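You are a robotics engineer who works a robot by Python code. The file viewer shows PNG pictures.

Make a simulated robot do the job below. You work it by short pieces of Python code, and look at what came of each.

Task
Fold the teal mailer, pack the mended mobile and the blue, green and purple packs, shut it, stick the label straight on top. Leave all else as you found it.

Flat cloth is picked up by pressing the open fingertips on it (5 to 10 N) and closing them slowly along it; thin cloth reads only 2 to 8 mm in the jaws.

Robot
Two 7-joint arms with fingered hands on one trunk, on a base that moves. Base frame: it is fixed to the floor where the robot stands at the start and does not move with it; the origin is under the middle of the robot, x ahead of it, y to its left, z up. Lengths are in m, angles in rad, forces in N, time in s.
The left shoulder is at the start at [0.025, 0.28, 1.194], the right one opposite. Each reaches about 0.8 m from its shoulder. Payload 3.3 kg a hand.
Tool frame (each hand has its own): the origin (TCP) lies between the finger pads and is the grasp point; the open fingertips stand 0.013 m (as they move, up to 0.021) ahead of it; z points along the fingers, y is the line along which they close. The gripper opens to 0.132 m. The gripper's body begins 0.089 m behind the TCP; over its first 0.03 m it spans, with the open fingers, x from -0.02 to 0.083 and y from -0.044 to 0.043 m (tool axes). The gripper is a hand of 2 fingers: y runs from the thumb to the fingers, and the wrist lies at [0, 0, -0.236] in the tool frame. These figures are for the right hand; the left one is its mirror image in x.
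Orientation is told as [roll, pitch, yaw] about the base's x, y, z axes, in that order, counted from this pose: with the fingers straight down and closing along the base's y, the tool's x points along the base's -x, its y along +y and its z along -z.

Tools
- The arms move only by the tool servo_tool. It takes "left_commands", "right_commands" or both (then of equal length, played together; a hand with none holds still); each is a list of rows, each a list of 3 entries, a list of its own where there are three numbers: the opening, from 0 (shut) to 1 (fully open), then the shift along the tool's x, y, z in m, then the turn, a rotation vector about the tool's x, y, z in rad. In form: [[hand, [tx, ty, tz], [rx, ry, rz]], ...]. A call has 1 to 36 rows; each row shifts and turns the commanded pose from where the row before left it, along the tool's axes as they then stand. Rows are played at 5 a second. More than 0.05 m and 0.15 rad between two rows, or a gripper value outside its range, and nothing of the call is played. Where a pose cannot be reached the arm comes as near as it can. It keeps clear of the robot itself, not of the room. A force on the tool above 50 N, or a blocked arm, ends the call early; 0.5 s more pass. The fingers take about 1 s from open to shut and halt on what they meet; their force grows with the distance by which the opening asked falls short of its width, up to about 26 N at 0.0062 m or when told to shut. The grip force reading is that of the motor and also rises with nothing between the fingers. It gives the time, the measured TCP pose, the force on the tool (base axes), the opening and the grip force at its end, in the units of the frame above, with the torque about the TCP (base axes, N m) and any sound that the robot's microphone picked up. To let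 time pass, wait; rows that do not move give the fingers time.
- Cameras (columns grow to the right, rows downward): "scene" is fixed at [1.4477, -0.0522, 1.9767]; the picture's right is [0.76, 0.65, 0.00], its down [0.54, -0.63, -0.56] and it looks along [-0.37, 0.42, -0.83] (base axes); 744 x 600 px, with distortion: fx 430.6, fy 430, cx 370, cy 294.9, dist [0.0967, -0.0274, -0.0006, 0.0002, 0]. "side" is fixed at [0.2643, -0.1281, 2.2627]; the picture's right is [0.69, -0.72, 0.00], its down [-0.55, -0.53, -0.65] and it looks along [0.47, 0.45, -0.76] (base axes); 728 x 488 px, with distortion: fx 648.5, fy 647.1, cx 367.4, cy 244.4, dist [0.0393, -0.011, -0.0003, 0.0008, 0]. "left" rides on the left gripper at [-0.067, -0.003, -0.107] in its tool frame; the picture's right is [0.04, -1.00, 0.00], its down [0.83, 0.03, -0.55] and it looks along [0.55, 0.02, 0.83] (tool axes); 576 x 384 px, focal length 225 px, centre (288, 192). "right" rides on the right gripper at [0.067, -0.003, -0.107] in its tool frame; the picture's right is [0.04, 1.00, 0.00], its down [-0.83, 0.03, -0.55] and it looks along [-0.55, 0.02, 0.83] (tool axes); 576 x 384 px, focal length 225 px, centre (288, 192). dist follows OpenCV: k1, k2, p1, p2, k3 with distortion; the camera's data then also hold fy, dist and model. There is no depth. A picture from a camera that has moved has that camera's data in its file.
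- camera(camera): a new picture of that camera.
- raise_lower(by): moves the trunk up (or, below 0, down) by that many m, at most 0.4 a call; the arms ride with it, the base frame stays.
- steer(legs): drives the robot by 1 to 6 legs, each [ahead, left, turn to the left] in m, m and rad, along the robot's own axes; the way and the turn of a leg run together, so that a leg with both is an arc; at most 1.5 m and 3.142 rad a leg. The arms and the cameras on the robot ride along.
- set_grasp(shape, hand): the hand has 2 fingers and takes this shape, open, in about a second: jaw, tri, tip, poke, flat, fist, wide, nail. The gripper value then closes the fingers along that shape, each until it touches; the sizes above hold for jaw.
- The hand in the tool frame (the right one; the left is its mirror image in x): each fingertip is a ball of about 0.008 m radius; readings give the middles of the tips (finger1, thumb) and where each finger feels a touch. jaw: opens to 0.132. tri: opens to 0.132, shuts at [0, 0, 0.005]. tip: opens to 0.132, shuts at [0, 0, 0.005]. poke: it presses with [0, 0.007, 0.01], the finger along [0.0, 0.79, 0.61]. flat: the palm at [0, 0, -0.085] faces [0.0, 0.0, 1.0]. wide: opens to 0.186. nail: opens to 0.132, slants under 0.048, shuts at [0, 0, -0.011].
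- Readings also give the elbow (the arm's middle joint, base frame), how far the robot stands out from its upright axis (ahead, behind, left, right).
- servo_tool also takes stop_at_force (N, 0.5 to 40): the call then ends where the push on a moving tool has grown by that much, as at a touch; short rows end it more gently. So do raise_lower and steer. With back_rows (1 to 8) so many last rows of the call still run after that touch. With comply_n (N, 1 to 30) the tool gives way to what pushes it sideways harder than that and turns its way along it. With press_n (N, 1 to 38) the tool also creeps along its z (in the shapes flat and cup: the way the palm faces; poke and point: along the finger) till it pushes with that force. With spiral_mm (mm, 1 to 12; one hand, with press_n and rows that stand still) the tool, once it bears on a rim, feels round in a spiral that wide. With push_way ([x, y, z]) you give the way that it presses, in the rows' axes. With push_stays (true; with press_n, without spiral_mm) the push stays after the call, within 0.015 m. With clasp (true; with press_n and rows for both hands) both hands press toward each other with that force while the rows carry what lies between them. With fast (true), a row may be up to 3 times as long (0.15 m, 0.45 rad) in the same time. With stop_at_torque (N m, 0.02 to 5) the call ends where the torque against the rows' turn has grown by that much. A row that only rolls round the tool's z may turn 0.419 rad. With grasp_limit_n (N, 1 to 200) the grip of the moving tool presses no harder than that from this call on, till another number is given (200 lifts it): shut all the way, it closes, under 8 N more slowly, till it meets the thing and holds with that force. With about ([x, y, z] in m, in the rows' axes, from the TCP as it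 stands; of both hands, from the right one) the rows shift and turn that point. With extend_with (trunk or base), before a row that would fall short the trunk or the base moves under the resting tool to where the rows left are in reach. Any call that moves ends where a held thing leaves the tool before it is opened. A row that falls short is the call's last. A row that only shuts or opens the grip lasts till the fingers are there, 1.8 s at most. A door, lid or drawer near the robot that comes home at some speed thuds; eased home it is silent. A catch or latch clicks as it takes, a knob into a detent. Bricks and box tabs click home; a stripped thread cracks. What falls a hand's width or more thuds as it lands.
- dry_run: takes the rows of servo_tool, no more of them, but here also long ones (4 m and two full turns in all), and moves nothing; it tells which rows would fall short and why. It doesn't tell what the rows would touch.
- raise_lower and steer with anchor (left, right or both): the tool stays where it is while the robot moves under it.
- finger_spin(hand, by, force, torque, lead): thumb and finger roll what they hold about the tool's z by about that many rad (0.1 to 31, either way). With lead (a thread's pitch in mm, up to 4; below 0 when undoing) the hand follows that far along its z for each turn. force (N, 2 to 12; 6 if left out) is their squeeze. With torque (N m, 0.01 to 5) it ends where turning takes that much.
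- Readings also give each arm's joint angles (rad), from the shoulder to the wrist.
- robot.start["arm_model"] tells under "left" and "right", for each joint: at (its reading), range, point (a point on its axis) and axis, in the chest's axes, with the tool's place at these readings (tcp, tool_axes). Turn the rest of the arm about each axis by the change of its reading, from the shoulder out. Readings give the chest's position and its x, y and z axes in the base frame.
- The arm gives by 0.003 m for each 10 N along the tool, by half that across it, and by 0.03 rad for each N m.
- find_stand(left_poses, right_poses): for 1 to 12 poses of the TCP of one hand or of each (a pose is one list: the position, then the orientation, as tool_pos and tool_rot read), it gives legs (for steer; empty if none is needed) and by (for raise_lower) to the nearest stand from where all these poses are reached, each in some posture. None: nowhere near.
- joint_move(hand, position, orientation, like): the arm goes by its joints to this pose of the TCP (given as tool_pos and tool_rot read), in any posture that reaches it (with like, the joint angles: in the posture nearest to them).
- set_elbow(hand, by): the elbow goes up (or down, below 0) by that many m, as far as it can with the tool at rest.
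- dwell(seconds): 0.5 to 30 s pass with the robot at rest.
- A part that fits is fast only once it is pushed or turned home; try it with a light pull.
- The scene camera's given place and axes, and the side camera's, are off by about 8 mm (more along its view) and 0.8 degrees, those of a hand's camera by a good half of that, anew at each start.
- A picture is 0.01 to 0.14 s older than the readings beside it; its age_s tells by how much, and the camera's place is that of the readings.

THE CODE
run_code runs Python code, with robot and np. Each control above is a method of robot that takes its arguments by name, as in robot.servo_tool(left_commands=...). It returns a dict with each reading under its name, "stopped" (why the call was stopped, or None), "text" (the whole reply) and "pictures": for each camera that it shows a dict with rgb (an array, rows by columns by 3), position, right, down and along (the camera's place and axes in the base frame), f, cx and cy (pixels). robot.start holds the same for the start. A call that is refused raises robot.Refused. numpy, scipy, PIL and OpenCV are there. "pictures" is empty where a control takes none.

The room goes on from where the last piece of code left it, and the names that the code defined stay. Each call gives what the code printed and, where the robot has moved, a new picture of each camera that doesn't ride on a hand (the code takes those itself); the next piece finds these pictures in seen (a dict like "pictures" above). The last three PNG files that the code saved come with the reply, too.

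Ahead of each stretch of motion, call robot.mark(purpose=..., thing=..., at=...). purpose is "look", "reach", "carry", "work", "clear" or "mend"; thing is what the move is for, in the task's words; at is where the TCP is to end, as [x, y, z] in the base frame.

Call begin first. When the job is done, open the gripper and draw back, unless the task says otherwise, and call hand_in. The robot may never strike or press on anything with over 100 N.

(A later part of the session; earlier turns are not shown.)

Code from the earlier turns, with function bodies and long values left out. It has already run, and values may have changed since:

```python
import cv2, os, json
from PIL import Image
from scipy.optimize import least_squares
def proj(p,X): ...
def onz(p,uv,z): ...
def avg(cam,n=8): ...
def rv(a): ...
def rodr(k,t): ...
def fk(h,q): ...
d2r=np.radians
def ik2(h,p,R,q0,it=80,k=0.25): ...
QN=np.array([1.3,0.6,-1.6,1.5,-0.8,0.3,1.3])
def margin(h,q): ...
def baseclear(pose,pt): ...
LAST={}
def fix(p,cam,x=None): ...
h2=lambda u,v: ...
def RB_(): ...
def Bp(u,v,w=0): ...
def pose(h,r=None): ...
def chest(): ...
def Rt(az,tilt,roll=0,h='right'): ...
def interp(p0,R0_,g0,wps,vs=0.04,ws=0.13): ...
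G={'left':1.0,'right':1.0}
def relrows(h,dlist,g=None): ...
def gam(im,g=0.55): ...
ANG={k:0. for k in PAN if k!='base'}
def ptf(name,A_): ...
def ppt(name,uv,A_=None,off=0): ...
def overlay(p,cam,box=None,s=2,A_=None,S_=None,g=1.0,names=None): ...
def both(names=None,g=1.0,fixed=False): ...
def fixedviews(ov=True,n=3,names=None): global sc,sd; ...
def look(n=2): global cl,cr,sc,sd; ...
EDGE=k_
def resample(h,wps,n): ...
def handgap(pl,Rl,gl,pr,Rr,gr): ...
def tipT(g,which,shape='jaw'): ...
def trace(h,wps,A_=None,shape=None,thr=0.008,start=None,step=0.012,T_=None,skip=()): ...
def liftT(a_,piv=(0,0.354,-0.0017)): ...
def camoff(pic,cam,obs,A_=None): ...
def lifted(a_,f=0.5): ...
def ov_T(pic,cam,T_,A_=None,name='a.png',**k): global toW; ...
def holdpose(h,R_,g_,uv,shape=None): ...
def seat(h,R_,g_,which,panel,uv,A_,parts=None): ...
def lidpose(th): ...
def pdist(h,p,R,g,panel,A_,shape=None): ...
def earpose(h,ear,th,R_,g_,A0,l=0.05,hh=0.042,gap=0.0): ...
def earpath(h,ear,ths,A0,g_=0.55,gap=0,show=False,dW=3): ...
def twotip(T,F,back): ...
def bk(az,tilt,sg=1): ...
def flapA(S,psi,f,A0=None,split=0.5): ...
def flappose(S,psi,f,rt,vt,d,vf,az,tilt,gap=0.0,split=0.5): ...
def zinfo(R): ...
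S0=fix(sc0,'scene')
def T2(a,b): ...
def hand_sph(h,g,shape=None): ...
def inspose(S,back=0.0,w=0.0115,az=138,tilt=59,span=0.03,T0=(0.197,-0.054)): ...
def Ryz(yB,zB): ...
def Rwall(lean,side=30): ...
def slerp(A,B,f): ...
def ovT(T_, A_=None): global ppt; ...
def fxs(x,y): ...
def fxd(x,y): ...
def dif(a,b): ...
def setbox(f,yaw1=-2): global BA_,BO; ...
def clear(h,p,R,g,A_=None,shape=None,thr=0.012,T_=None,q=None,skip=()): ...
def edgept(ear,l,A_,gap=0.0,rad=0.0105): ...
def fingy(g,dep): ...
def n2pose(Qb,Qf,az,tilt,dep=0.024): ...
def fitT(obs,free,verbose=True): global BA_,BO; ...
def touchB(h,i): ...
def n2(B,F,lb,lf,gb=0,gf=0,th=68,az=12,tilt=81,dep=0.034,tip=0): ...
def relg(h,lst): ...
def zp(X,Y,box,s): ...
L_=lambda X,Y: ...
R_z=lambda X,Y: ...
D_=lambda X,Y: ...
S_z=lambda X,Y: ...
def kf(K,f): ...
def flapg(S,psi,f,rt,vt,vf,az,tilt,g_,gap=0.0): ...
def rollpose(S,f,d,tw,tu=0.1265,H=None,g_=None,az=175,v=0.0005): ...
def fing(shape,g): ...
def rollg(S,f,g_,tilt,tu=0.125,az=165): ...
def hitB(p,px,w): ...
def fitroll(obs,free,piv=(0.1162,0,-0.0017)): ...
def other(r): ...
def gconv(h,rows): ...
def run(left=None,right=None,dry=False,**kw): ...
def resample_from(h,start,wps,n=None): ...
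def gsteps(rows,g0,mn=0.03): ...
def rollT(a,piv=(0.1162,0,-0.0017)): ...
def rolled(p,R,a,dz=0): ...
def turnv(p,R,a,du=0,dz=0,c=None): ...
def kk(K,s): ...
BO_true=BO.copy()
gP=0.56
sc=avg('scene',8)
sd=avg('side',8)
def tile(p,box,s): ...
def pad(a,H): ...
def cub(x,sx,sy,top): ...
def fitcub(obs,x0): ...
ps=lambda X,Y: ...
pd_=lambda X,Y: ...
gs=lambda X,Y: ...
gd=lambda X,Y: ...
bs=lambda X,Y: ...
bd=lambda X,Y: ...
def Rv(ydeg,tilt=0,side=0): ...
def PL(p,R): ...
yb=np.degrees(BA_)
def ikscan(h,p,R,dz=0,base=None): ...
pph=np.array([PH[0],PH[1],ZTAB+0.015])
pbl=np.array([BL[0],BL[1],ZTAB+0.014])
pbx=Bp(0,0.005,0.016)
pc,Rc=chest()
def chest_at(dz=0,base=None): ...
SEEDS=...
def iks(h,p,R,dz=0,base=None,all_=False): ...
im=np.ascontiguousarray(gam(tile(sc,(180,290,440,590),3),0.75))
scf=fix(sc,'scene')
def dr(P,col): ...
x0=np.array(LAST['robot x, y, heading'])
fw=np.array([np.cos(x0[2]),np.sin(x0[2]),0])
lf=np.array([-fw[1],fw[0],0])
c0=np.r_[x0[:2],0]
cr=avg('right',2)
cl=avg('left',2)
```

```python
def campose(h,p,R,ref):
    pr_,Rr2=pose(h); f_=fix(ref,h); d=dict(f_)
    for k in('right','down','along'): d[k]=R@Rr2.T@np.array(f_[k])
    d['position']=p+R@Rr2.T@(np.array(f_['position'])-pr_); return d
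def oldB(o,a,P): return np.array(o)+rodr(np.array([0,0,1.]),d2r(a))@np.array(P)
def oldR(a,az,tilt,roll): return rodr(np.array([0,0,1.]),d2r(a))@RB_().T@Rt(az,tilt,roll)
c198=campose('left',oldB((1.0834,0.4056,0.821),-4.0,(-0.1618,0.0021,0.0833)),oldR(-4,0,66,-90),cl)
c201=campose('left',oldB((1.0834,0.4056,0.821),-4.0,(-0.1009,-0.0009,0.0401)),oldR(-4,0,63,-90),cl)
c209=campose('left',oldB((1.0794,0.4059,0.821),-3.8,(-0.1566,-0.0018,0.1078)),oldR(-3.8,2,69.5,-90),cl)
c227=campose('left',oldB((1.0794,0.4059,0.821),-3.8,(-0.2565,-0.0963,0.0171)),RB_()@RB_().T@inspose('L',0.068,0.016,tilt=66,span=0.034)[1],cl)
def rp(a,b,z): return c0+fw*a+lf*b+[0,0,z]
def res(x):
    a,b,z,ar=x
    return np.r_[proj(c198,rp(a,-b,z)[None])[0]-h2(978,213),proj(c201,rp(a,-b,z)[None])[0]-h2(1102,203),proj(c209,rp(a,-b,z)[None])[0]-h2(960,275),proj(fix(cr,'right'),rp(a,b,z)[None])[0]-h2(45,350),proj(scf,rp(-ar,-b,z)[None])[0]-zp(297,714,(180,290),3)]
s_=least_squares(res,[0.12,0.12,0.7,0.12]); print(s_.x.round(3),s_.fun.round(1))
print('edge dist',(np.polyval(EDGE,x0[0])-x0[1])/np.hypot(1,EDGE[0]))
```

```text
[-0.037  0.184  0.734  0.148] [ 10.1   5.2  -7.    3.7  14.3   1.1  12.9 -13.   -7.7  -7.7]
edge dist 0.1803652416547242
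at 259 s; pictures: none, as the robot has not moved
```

```python
for nm,XY in (('white',(268,622)),('grey',(298,655)),('ped top',(297,714)),('ped bottom',(338,742)),('base',(322,845))):
    px=zp(*XY,(180,290),3); print(nm,[(z,*(((onz(scf,px,z).ravel()-c0)@np.c_[fw,lf]).round(3).tolist())) for z in (0.2,0.3,0.4,0.5,0.6,0.7,0.8,0.9,1.0)])
for nm,c,px in (('198',c198,h2(978,213)),('209',c209,h2(960,275)),('201',c201,h2(1102,203)),('r',fix(cr,'right'),h2(45,350)),('227white',c227,h2(1000,355))):
    print(nm,[(z,*(((onz(c,px,z).ravel()-c0)@np.c_[fw,lf]).round(3).tolist())) for z in (0.3,0.4,0.5,0.6,0.7,0.8)])
Image.fromarray(gam(tile(S0,(0,200,400,600),3),0.8)).save('a.png') if 'rgb' in S0 else None
Image.fromarray(robot.start['pictures']['scene']['rgb']).save('b.png')
```

```text
white [(0.2, -0.138, 0.008), (0.3, -0.135, -0.019), (0.4, -0.131, -0.047), (0.5, -0.128, -0.074), (0.6, -0.125, -0.102), (0.7, -0.121, -0.129), (0.8, -0.118, -0.156), (0.9, -0.115, -0.184), (1.0, -0.111, -0.211)]
grey [(0.2, -0.134, -0.048), (0.3, -0.131, -0.072), (0.4, -0.128, -0.096), (0.5, -0.125, -0.121), (0.6, -0.121, -0.145), (0.7, -0.118, -0.169), (0.8, -0.115, -0.193), (0.9, -0.112, -0.218), (1.0, -0.109, -0.242)]
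ped top [(0.2, -0.173, -0.097), (0.3, -0.167, -0.119), (0.4, -0.162, -0.14), (0.5, -0.157, -0.162), (0.6, -0.151, -0.183), (0.7, -0.146, -0.205), (0.8, -0.141, -0.226), (0.9, -0.135, -0.248), (1.0, -0.13, -0.269)]
ped bottom [(0.2, -0.156, -0.154), (0.3, -0.151, -0.173), (0.4, -0.147, -0.191), (0.5, -0.143, -0.209), (0.6, -0.138, -0.228), (0.7, -0.134, -0.246), (0.8, -0.13, -0.264), (0.9, -0.125, -0.282), (1.0, -0.121, -0.301)]
base [(0.2, -0.23, -0.22), (0.3, -0.221, -0.234), (0.4, -0.213, -0.249), (0.5, -0.204, -0.264), (0.6, -0.196, -0.278), (0.7, -0.187, -0.293), (0.8, -0.179, -0.308), (0.9, -0.17, -0.322), (1.0, -0.162, -0.337)]
198 [(0.3, -0.598, -0.746), (0.4, -0.467, -0.62), (0.5, -0.335, -0.494), (0.6, -0.203, -0.368), (0.7, -0.072, -0.243), (0.8, 0.06, -0.117)]
209 [(0.3, -0.515, -0.688), (0.4, -0.4, -0.573), (0.5, -0.284, -0.458), (0.6, -0.168, -0.342), (0.7, -0.052, -0.227), (0.8, 0.064, -0.112)]
201 [(0.3, -0.759, -0.692), (0.4, -0.596, -0.577), (0.5, -0.433, -0.462), (0.6, -0.27, -0.346), (0.7, -0.107, -0.231), (0.8, 0.056, -0.116)]
r [(0.3, -0.671, 0.512), (0.4, -0.525, 0.431), (0.5, -0.379, 0.349), (0.6, -0.233, 0.268), (0.7, -0.087, 0.186), (0.8, 0.059, 0.105)]
227white [(0.3, -0.036, -0.573), (0.4, -0.0, -0.449), (0.5, 0.035, -0.325), (0.6, 0.071, -0.2), (0.7, 0.107, -0.076), (0.8, 0.143, 0.048)]
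at 259 s; pictures: a.png, b.png
```

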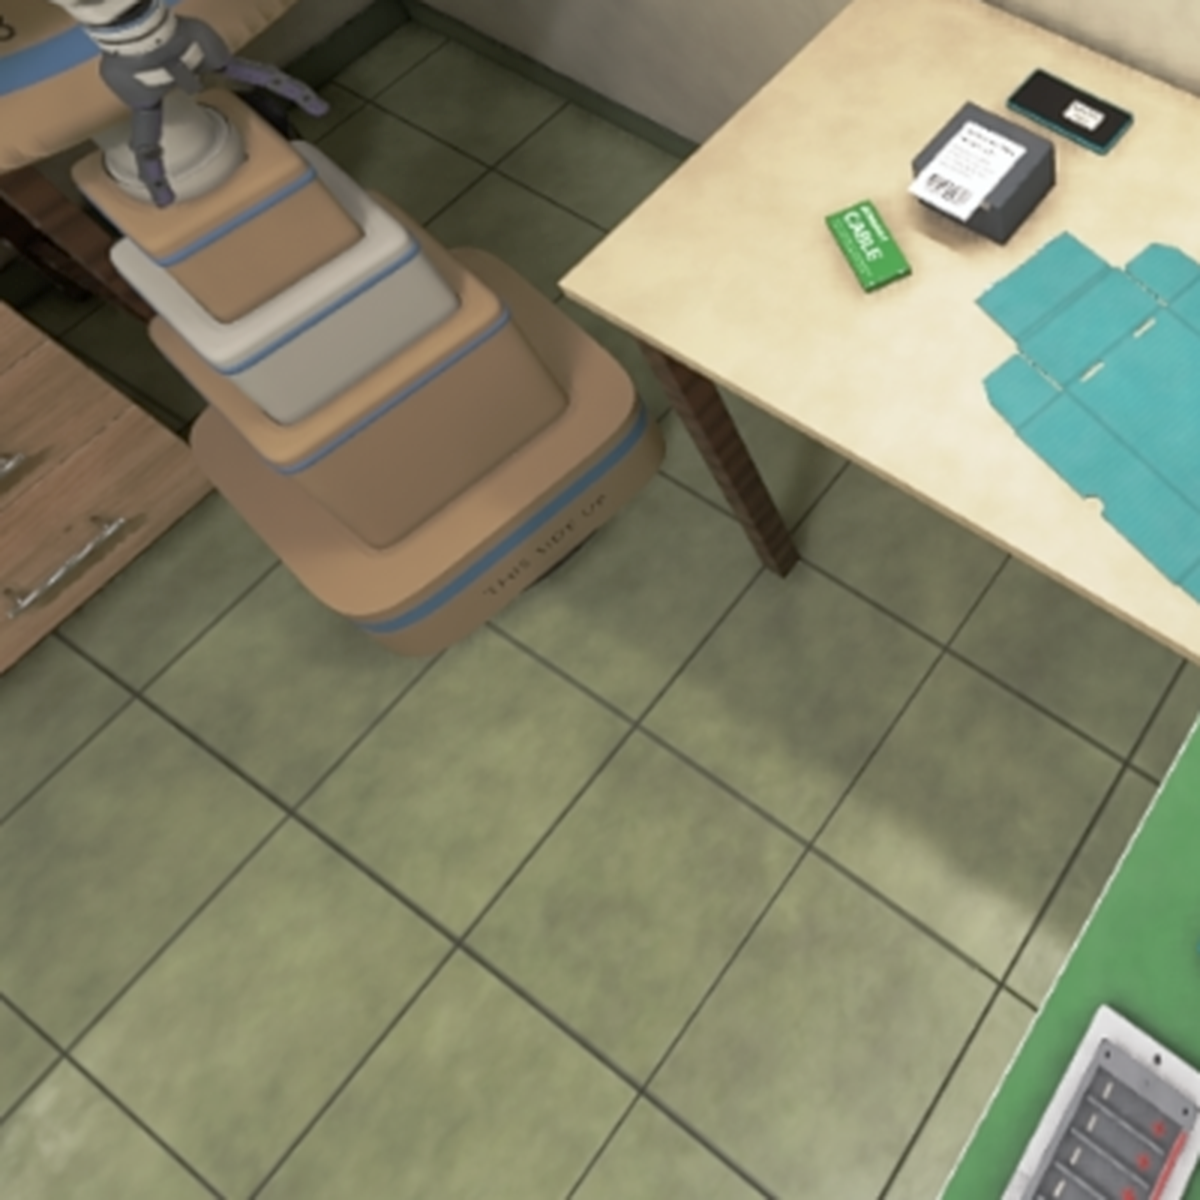

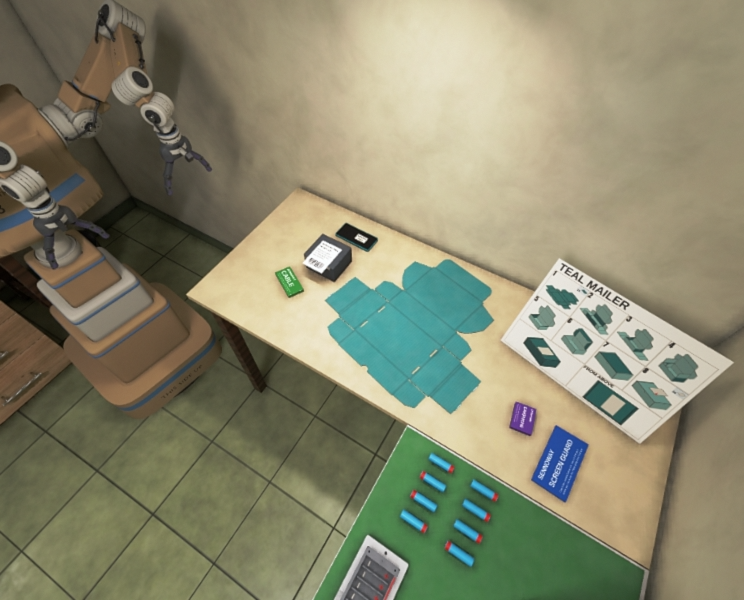

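```python
BO=BO_true.copy(); ANG.update(oL=90,sL=90,iL=90,eBL=90,eFL=90)
def lidA(alpha=None,wing=None,tuck=None,B=None,A0=None):
    A_=dict(ANG if A0 is None else A0)
    if B is not None: A_['B']=B
    if alpha is not None: A_['lid']=180-alpha-A_['B']
    if wing is not None: A_['wL']=A_['wR']=wing
    if tuck is not None: A_['tuck']=tuck
    return A_
def wingpinch(S,A_,d=0.046,h=0.104,sw=20,lam=0,g=0.0,back=0.0):
    sg=1 if S=='R' else -1; Rw,_=ptf('w'+S,A_); ed,eh,n=Rw[:,0]*sg,Rw[:,1],Rw[:,2]
    b=eh*np.cos(d2r(sw))+ed*np.sin(d2r(sw)); y=n*np.cos(d2r(lam))+b*np.sin(d2r(lam)); b=b*np.cos(d2r(lam))-n*np.sin(d2r(lam))
    R=RB_()@np.c_[np.cross(y,-b),y,-b]; c=Bp(*ppt('w'+S,(sg*(0.103+d),0.145+h),A_,-0.00085)[0])
    return c-R[:,2]*(0.004+back),R,g
def winghold(S,A_,d=0.042,h=0.10,ut=0.028,up=45,gap=0.0,flip=False):
    sg=1 if S=='R' else -1; Rl_,_=ptf('lid',A_)
    T=ppt('lid',(sg*(0.103-ut),0.145+h),A_,-0.0105-gap)[0]; F=ppt('w'+S,(sg*(0.103+d),0.145+h),A_,-0.0105-gap)[0]
    y=(F-T)/np.linalg.norm(F-T); o=np.cross(Rl_[:,1],y); o*=np.sign(o[0]*sg)
    b=o*np.cos(d2r(up))+Rl_[:,1]*np.sin(d2r(up))
    return twotip(F,T,b) if flip else twotip(T,F,b)
def tuckpinch(A_,u=0.04,d=0.05,sw=40,lam=0,g=0.0,back=0.0,flip=False):
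    Rw,_=ptf('tuck',A_); eu,ed,n=Rw[:,0],Rw[:,1],Rw[:,2]
    b=ed*np.cos(d2r(sw))+eu*np.sin(d2r(sw)); y=n*np.cos(d2r(lam))+b*np.sin(d2r(lam)); b=b*np.cos(d2r(lam))-n*np.sin(d2r(lam))
    if flip: y=-y
    R=RB_()@np.c_[np.cross(y,-b),y,-b]; c=Bp(*ppt('tuck',(u,0.289+d),A_,-0.00085)[0])
    return c-R[:,2]*(0.004+back),R,g
H_={'R':'right','L':'left'}
def scan(base,dz):
    print('== stand',base,dz)
    for S in 'RL':
        print(' wingpinch',S,[iks(H_[S],*wingpinch(S,lidA(92,th),sw=sw,lam=lam)[:2],dz,base)[0] for th,sw,lam in((0,40,0),(55,35,10),(110,20,20))],
              'hold',[[iks(H_[S],*winghold(S,lidA(al,th),flip=fl)[:2],dz,base)[0] for al,th in((92,60),(70,92),(38,92))] for fl in (False,True)])
    print(' tuck',[[iks('right',*tuckpinch(lidA(al,55,tk),lam=lam,flip=fl,sw=55)[:2],dz,base)[0] for al,tk,lam in((92,0,0),(95,55,10),(98,110,20))] for fl in (False,True)])
import time; t0=time.time()
scan(None,0); scan((0.972,0.13,1.49),0); scan((0.972,0.13,1.49),-0.08); print(time.time()-t0)
```

```text
== stand None 0
 wingpinch R ['m0.55', 'm0.34', 'm0.26'] hold [['E9', 'm0.59', 'm0.26'], ['E29', 'm0.52', 'm0.26']]
 wingpinch L ['m0.62', 'm0.41', 'm0.42'] hold [['E8', 'm0.65', 'm0.36'], ['E8', 'm0.54', 'm0.36']]
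 tuck [['m0.64', 'm0.39', 'm0.32'], ['m0.45', 'm0.39', 'm0.34']]
== stand (0.972, 0.13, 1.49) 0
 wingpinch R ['m0.55', 'm0.09', 'E12'] hold [['m0.06', 'm0.53', 'm0.05'], ['m0.06', 'm0.51', 'm0.05']]
 wingpinch L ['m0.63', 'm0.18', 'm0.28'] hold [['m0.28', 'm0.62', 'm0.18'], ['m0.27', 'm0.54', 'm0.18']]
 tuck [['m0.61', 'm0.14', 'm0.15'], ['m0.35', 'm0.14', 'm0.15']]
== stand (0.972, 0.13, 1.49) -0.08
 wingpinch R ['m0.49', 'm0.02', 'E29'] hold [['m0.02', 'm0.47', 'E71'], ['m0.07', 'm0.47', 'E71']]
 wingpinch L ['m0.59', 'm0.12', 'm0.35'] hold [['m0.33', 'm0.56', 'm0.02'], ['m0.34', 'm0.53', 'm0.02']]
 tuck [['m0.60', 'm0.07', 'E49'], ['m0.18', 'm0.07', 'E49']]
30.870484590530396
at 259 s; pictures: none, as the robot has not moved
```

```python
ST_A=np.array(LAST['robot x, y, heading']); ST_B=np.array([0.948,0.098,1.22])
print([round(float(baseclear(ST_A+(ST_B-ST_A)*t,(1.32,0.25))),3) for t in (0,.25,.5,.75,1)])
_chest=chest
def track(h,wps,start,q0,base=None,dz=0):
    pc,Rc=chest_at(dz,base); q=np.array(q0); out=[]
    for p,R,g in interp(start[0],start[1],0.5,[(w[0],w[1],0.5) for w in wps],vs=0.02,ws=0.1):
        q,e=ik2(h,Rc.T@(p-pc),Rc.T@R,q,it=22); out.append((e,margin(h,q),q))
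    print('maxerr %.1f minmargin %.2f'%(max(o[0] for o in out)*1000,min(o[1] for o in out)),'end',q.round(2).tolist(),'maxstep',np.abs(np.diff([o[2] for o in out],axis=0)).max().round(2)); return q
for tl in (10,18):
    Rg=Rv(97.5,-tl); Rb=Rv(90+yb,-tl)
    print(tl,iks('left',pph,Rg,0,ST_B),iks('left',pph+[0,0.02,0],Rg,0,ST_B)[0],iks('left',pbx,Rb,0,ST_B),iks('left',pbx,Rb,0,None))
    st=(np.array([0.80,0.50,0.99]),Rv(80,-tl)); q0=iks('left',*st,0,ST_B)[1]; print(q0)
    q=track('left',[(pph+[0,-0.01,0.12],Rg),(pph,Rg)],st,q0,ST_B)
    q=track('left',[(pph+[0,0,0.11],Rg),(np.array([0.76,0.50,0.95]),Rv(92,-tl)),(Bp(-0.15,-0.02,0.125),Rb),(Bp(0,0,0.11),Rb),(pbx,Rb)],(pph,Rg),q,ST_B)
```

```text
[0.026, 0.024, 0.024, 0.025, 0.027]
10 ('m0.53', [0.85, 0.35, 0.38, 0.56, -0.8, -1.42, 0.77]) m0.48 ('m0.21', [1.54, -0.2, -2.19, 1.41, -0.79, -0.0, -2.79]) ('m0.07', [1.17, -0.33, -1.53, 0.81, -1.25, -0.32, 2.61])
[1.9, 0.93, -1.95, 2.15, -1.19, 0.13, 2.96]
maxerr 0.0 minmargin 0.10 end [1.37, 0.47, -2.19, 0.48, -0.87, 0.63, 2.35] maxstep 0.17
maxerr 167.7 minmargin 0.02 end [1.03, -0.08, -1.33, 1.22, -1.42, -0.59, 2.97] maxstep 0.2
18 ('m0.52', [0.83, 0.35, 0.58, 0.55, -0.79, -1.42, 0.63]) m0.49 ('m0.19', [1.55, -0.08, -2.24, 1.56, -0.61, -0.13, -2.81]) ('m0.24', [1.14, -0.16, -1.53, 1.06, -1.14, -0.3, 2.64])
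[1.71, 1.09, -1.73, 2.14, -1.2, 0.13, 2.82]
maxerr 0.0 minmargin 0.23 end [1.34, 0.57, -2.07, 0.53, -0.81, 0.66, 2.3] maxstep 0.15
maxerr 139.7 minmargin 0.02 end [0.92, 0.06, -1.24, 1.4, -1.32, -0.65, 2.88] maxstep 0.19
at 259 s; pictures: none, as the robot has not moved
```

```python
tl=10; Rg=Rv(-82.5,tl); Rb=Rv(-90+yb,tl); print(zinfo(Rb),clear('left',pbx,Rb,0.62,thr=0.025))
def frombase(p,R,a,b):
    """pose that becomes (p,R) when the base goes from stand a to b"""
    Rz=rodr(np.array([0,0,1.]),a[2]-b[2]); return np.r_[a[:2],0]+Rz@(p-np.r_[b[:2],0]),Rz@R
stB=(np.array([0.745,0.675,0.975]),Rg); stA=frombase(*stB,ST_A,ST_B); print(stA[0].round(3))
pl,Rl_=pose('left')
WL=[(Bp(-0.114,-0.004,0.075),Rl_,0.22),(Bp(-0.122,-0.012,0.118),slerp(Rl_,stA[1],0.1),0.22),(np.array([0.84,0.43,0.975]),slerp(Rl_,stA[1],0.45),0.5),(np.array([0.70,0.54,0.985]),slerp(Rl_,stA[1],0.8),0.72),(stA[0],stA[1],0.72)]
trace('left',WL,thr=0.02)
q=track('left',WL,(pl,Rl_),LAST['left_joint angles'])
q=track('left',[(pph+[0,0,0.08],Rg),(pph,Rg)],stB,q,ST_B)
q=track('left',[(pph+[0,0,0.11],Rg),(np.array([0.76,0.50,0.95]),Rv(-87,tl)),(Bp(-0.15,-0.02,0.125),Rb),(Bp(0,0,0.11),Rb),(pbx,Rb)],(pph,Rg),q,ST_B)
pr,Rr=pose('right'); print(np.round(LAST['right_joint angles'],2))
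for nm,R_ in (('up',Rv(6.2,22)),('down',Rv(186.2,-12))): print(nm,zinfo(R_),iks('right',pbl,R_),iks('right',pbl+[0,-0.02,0.12],R_))
for nm,R_ in (('up',Rv(90+yb,22)),('down',Rv(-90+yb,-12))): print(nm,zinfo(R_),iks('right',Bp(0,0,0.028),R_),clear('right',Bp(0,0,0.028),R_,0.7,thr=0.02))
```

```text
az 0 tilt 10 {'ftip-base': 2, 'f0-base': 9, 'f1-base': 22, 'ttip-base': 2, 't0-base': 9, 't1-base': 22, 'ftip-F': 23, 'f0-F': 23, 'f1-F': 22, 'f2-F': 20, 'ttip-B': 11, 't0-B': 11, 't1-B': 11, 't2-B': 9, 't1-lid': 17, 't2-lid': 12, 'ftip-table': 4, 'f0-table': 11, 'f1-table': 23, 'ttip-table': 4, 't0-table': 11, 't1-table': 23}
[0.628 0.571 0.975]
left n 41 margin 0.25 err 0.0 {'ftip-eFL': (14, 2), 'f0-eFL': (17, 1), 'ttip-eFL': (13, 0), 't0-eFL': (16, 0), 'ftip-eBL': (16, 0), 'f0-eBL': (19, 0), 'ttip-eBL': (13, 0), 't0-eBL': (16, 0), 'ftip-oL': (15, 3), 'f0-oL': (18, 2), 'ttip-oL': (9, 0), 't0-oL': (12, 0), 't1-oL': (17, 0), 'ftip-iL': (7, 2), 'f0-iL': (10, 2), 'f1-iL': (14, 1), 'ttip-iL': (17, 0), 'f0-sL': (11, 2), 'f1-sL': (15, 2), 'ftip-sL': (7, 3), 'ttip-sL': (13, 3), 't0-sL': (16, 2)}
maxerr 0.0 minmargin 0.32 end [1.84, 0.75, -2.15, 1.23, -1.1, 0.41, -0.55] maxstep 0.14
maxerr 0.0 minmargin 0.36 end [1.38, 0.47, -2.2, 0.51, -0.85, 0.63, -0.77] maxstep 0.13
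maxerr 0.0 minmargin 0.21 end [1.41, -0.12, -1.96, 1.36, -1.0, -0.13, 0.19] maxstep 0.2
[ 0.86  0.54 -1.54  1.53 -0.3   0.35  2.3 ]
up az 100 tilt 21 ('m0.59', [0.9, 0.41, 1.01, 0.62, 0.61, -1.23, -0.22]) ('m0.30', [1.34, 1.22, -1.36, 0.97, -1.17, 0.11, 2.7])
down az 100 tilt 11 ('m0.42', [0.83, 0.57, 0.59, 0.45, -0.24, -1.29, -2.32]) ('m0.37', [1.72, 0.99, -2.13, 0.77, -1.1, 0.43, -0.3])
up az 180 tilt 21 ('m0.35', [1.13, 0.41, -1.52, 1.65, -1.1, -0.25, 2.65]) {'ftip-base': 14, 'ttip-base': 14, 'ttip-F': 12, 't0-F': 13, 't1-F': 14, 't2-F': 14, 'ftip-B': 13, 'f0-B': 14, 'f1-B': 14, 'f2-B': 15, 'f1-lid': 17, 'f2-lid': 15, 'ftip-table': 16, 'ttip-table': 16}
down az 180 tilt 11 ('m0.49', [1.44, 0.21, -1.94, 1.63, -0.98, -0.12, -0.19]) {'ftip-base': 14, 'ttip-base': 14, 'ftip-F': 12, 'f0-F': 13, 'f1-F': 14, 'f2-F': 14, 'ttip-B': 13, 't0-B': 14, 't1-B': 15, 't2-B': 15, 't1-lid': 17, 't2-lid': 15, 'ftip-table': 16, 'ttip-table': 16}
at 259 s; pictures: none, as the robot has not moved
```

```python
Rw_=Rt(140,32,90)
WR=[(Bp(-0.085,-0.002,0.104),Rt(180,69,90),gP),(Bp(0.0,-0.012,0.118),Rt(174,58,90),gP),(Bp(0.13,-0.015,0.135),Rt(160,44,90),0.7),(Bp(0.25,0.0,0.145),Rw_,0.8)]
trace('right',WR,thr=0.02)
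N=int(np.ceil(max(resample('left',WL,None),resample('right',WR,None))+1.15))
rl=gsteps(resample('left',WL,N),G['left']); rr=gsteps(relrows('right',[(0,0,0.012)])+resample_from('right',(pr+[0,0,0.006],Rr,gP),WR,N-1),gP)
def playout(h,rows,start=None):
    p,R=pose(h) if start is None else start; out=[]
    for g_,t_,w_ in rows: p=p+R@np.array(t_); R=R@rv(np.array(w_)); out.append((p,R,g_))
    return out
A1,A2=playout('left',rl),playout('right',rr); print(len(rl),len(rr),[handgap(*a,*b)[2] for a,b in zip(A1[:6],A2[:6])])
d_=robot.dry_run(left_commands=gconv('left',rl),right_commands=rr)['text']; print(d_); assert 'every row' in d_ and len(rl)==len(rr)
robot.mark(purpose='reach',thing='mended mobile',at=stB[0].tolist())
r=run(left=rl,right=rr); print(other(r))
V=look(3); both(); fixedviews(True)
```

```text
right n 33 margin 0.06 err 0.0 {'ttip-eFL': (16, 0), 'ftip-eBL': (15, 0), 'ftip-oL': (15, 0), 'ttip-oL': (15, 0), 'ftip-sL': (10, 0), 'f0-sL': (16, 0), 'ttip-sL': (10, 0), 't0-sL': (15, 0), 'ftip-iL': (10, 0), 'f0-iL': (16, 0), 'ttip-iL': (10, 0), 't0-iL': (16, 0)}
14 14 [19, 19, 33, 86, 145, 205]
every row is in reach
left fingertips at the last pose, as now bent (base frame): [[0.638, 0.552, 0.971], [0.621, 0.594, 0.971]]
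right fingertips at the last pose, as now bent (base frame): [[1.355, 0.421, 0.965], [1.293, 0.357, 0.964]]
t 263.1 stopped: None {"left joints allow a turn about the tool's z of": [2.618, -3.665], "right joints allow a turn about the tool's z of": [0.0, -5.934]}
  left tcpB [-0.4598  0.135   0.1568] zB [ 0.15  0.08 -0.99] F_B [0.2 0.5 0. ] gap 0.0933 gf 0.1 tipsB [[-0.4345, 0.0866, 0.1523], [-0.4851, 0.1855, 0.151]] q [1.88, 0.75, -2.18, 1.29, -1.08, 0.4, -0.5]
  right tcpB [ 0.2478 -0.0007  0.1508] zB [-0.38  0.34 -0.86] F_B [ 0.  -0.5  0.5] gap 0.1055 gf 0.0 tipsB [[0.2849, 0.0482, 0.147], [0.2069, -0.0461, 0.1455]] q [1.19, 1.45, -1.35, 2.25, -0.93, -0.09, 2.98]
[]
at 263 s; pictures: scene, side, hl.png, hr.png, fx.png
```

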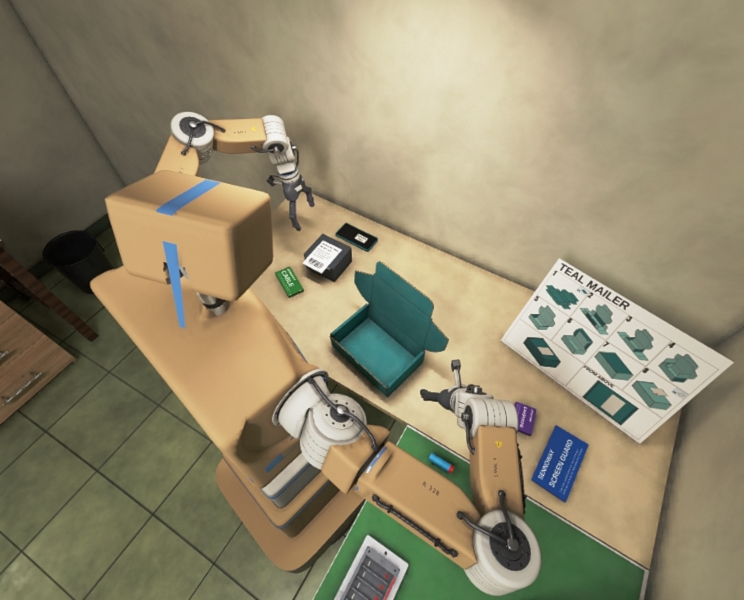

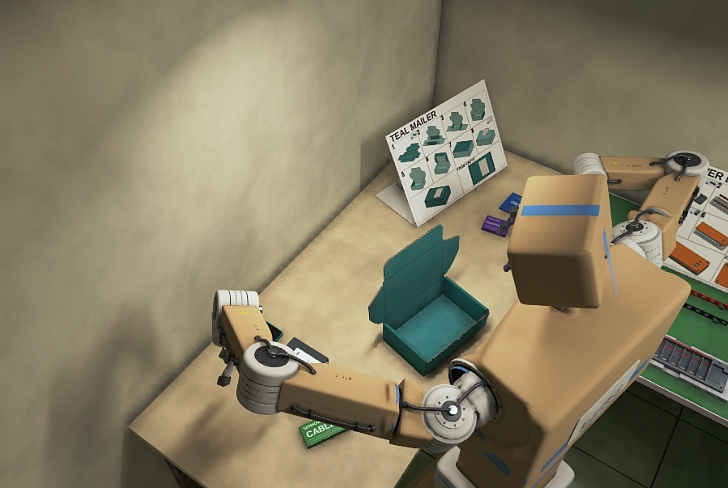

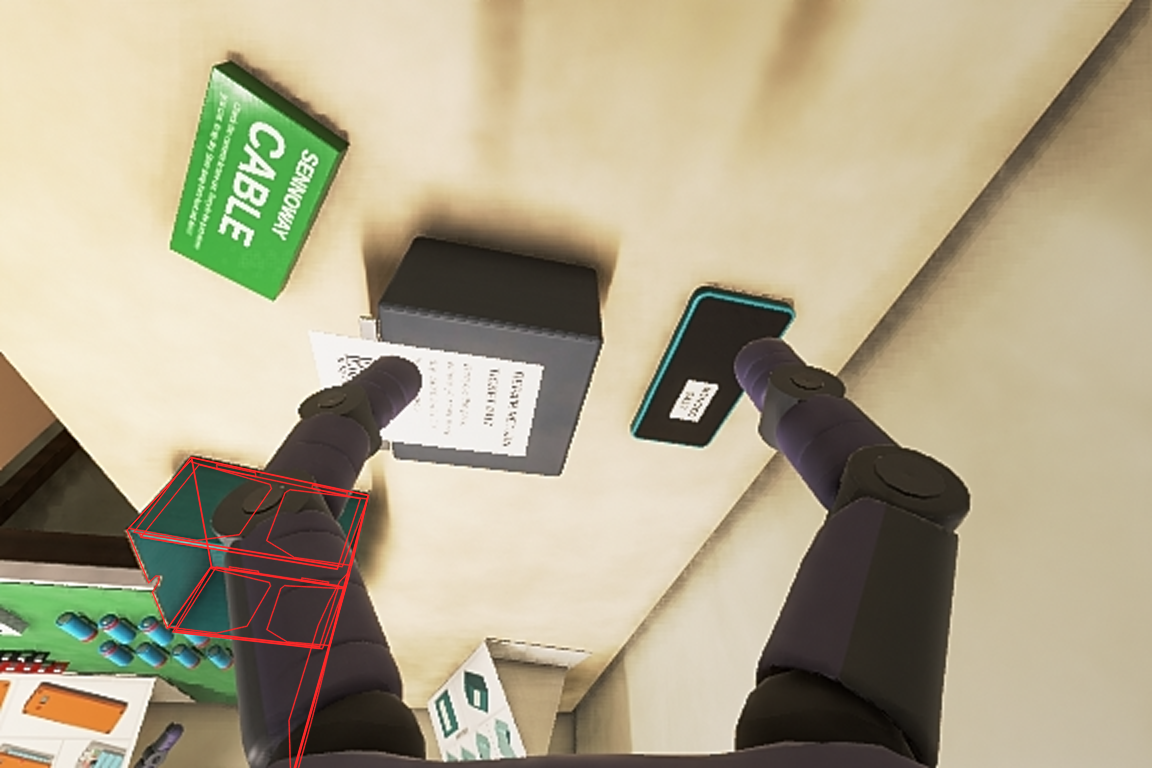

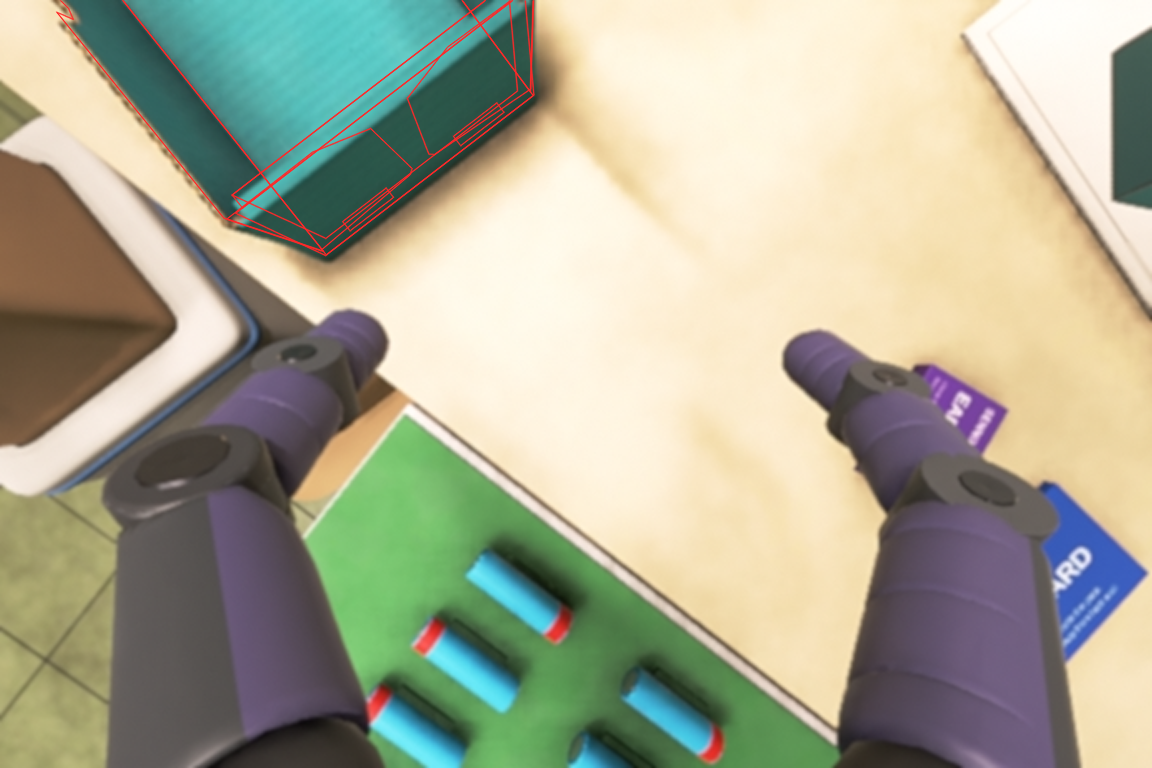

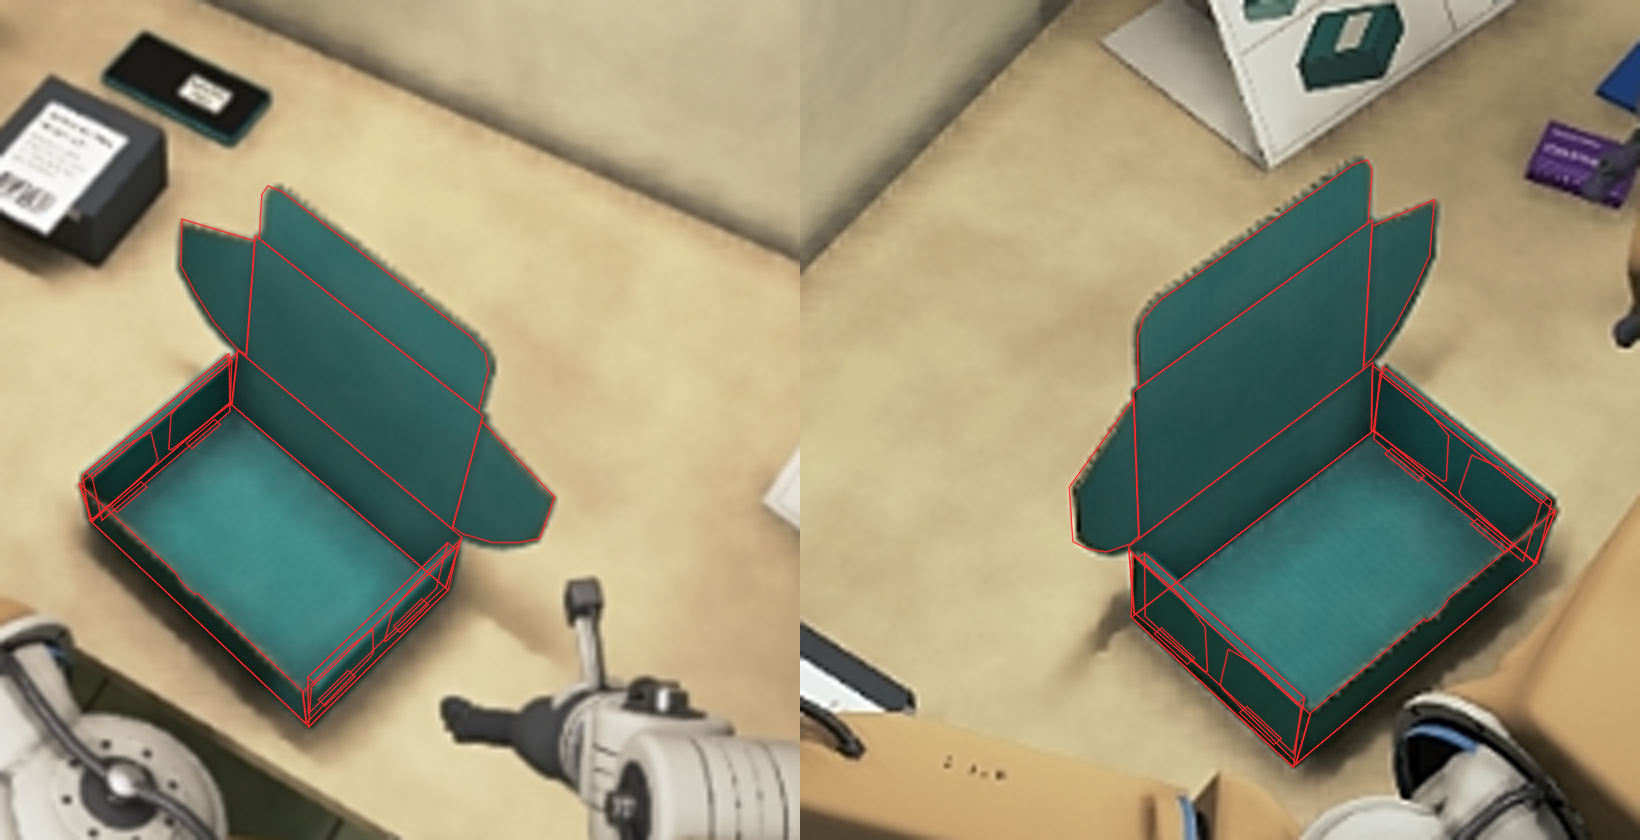

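```python
look()
Image.fromarray(sc['rgb']).resize((1488,1200),Image.LANCZOS).save('a.png')
Image.fromarray(sd['rgb']).resize((1456,976),Image.LANCZOS).save('b.png')
Image.fromarray(np.vstack([cl['rgb'],cr['rgb']])).resize((1152,1536),Image.LANCZOS).save('c.png')
```

```text
at 263 s; pictures: a.png, b.png, c.png
```

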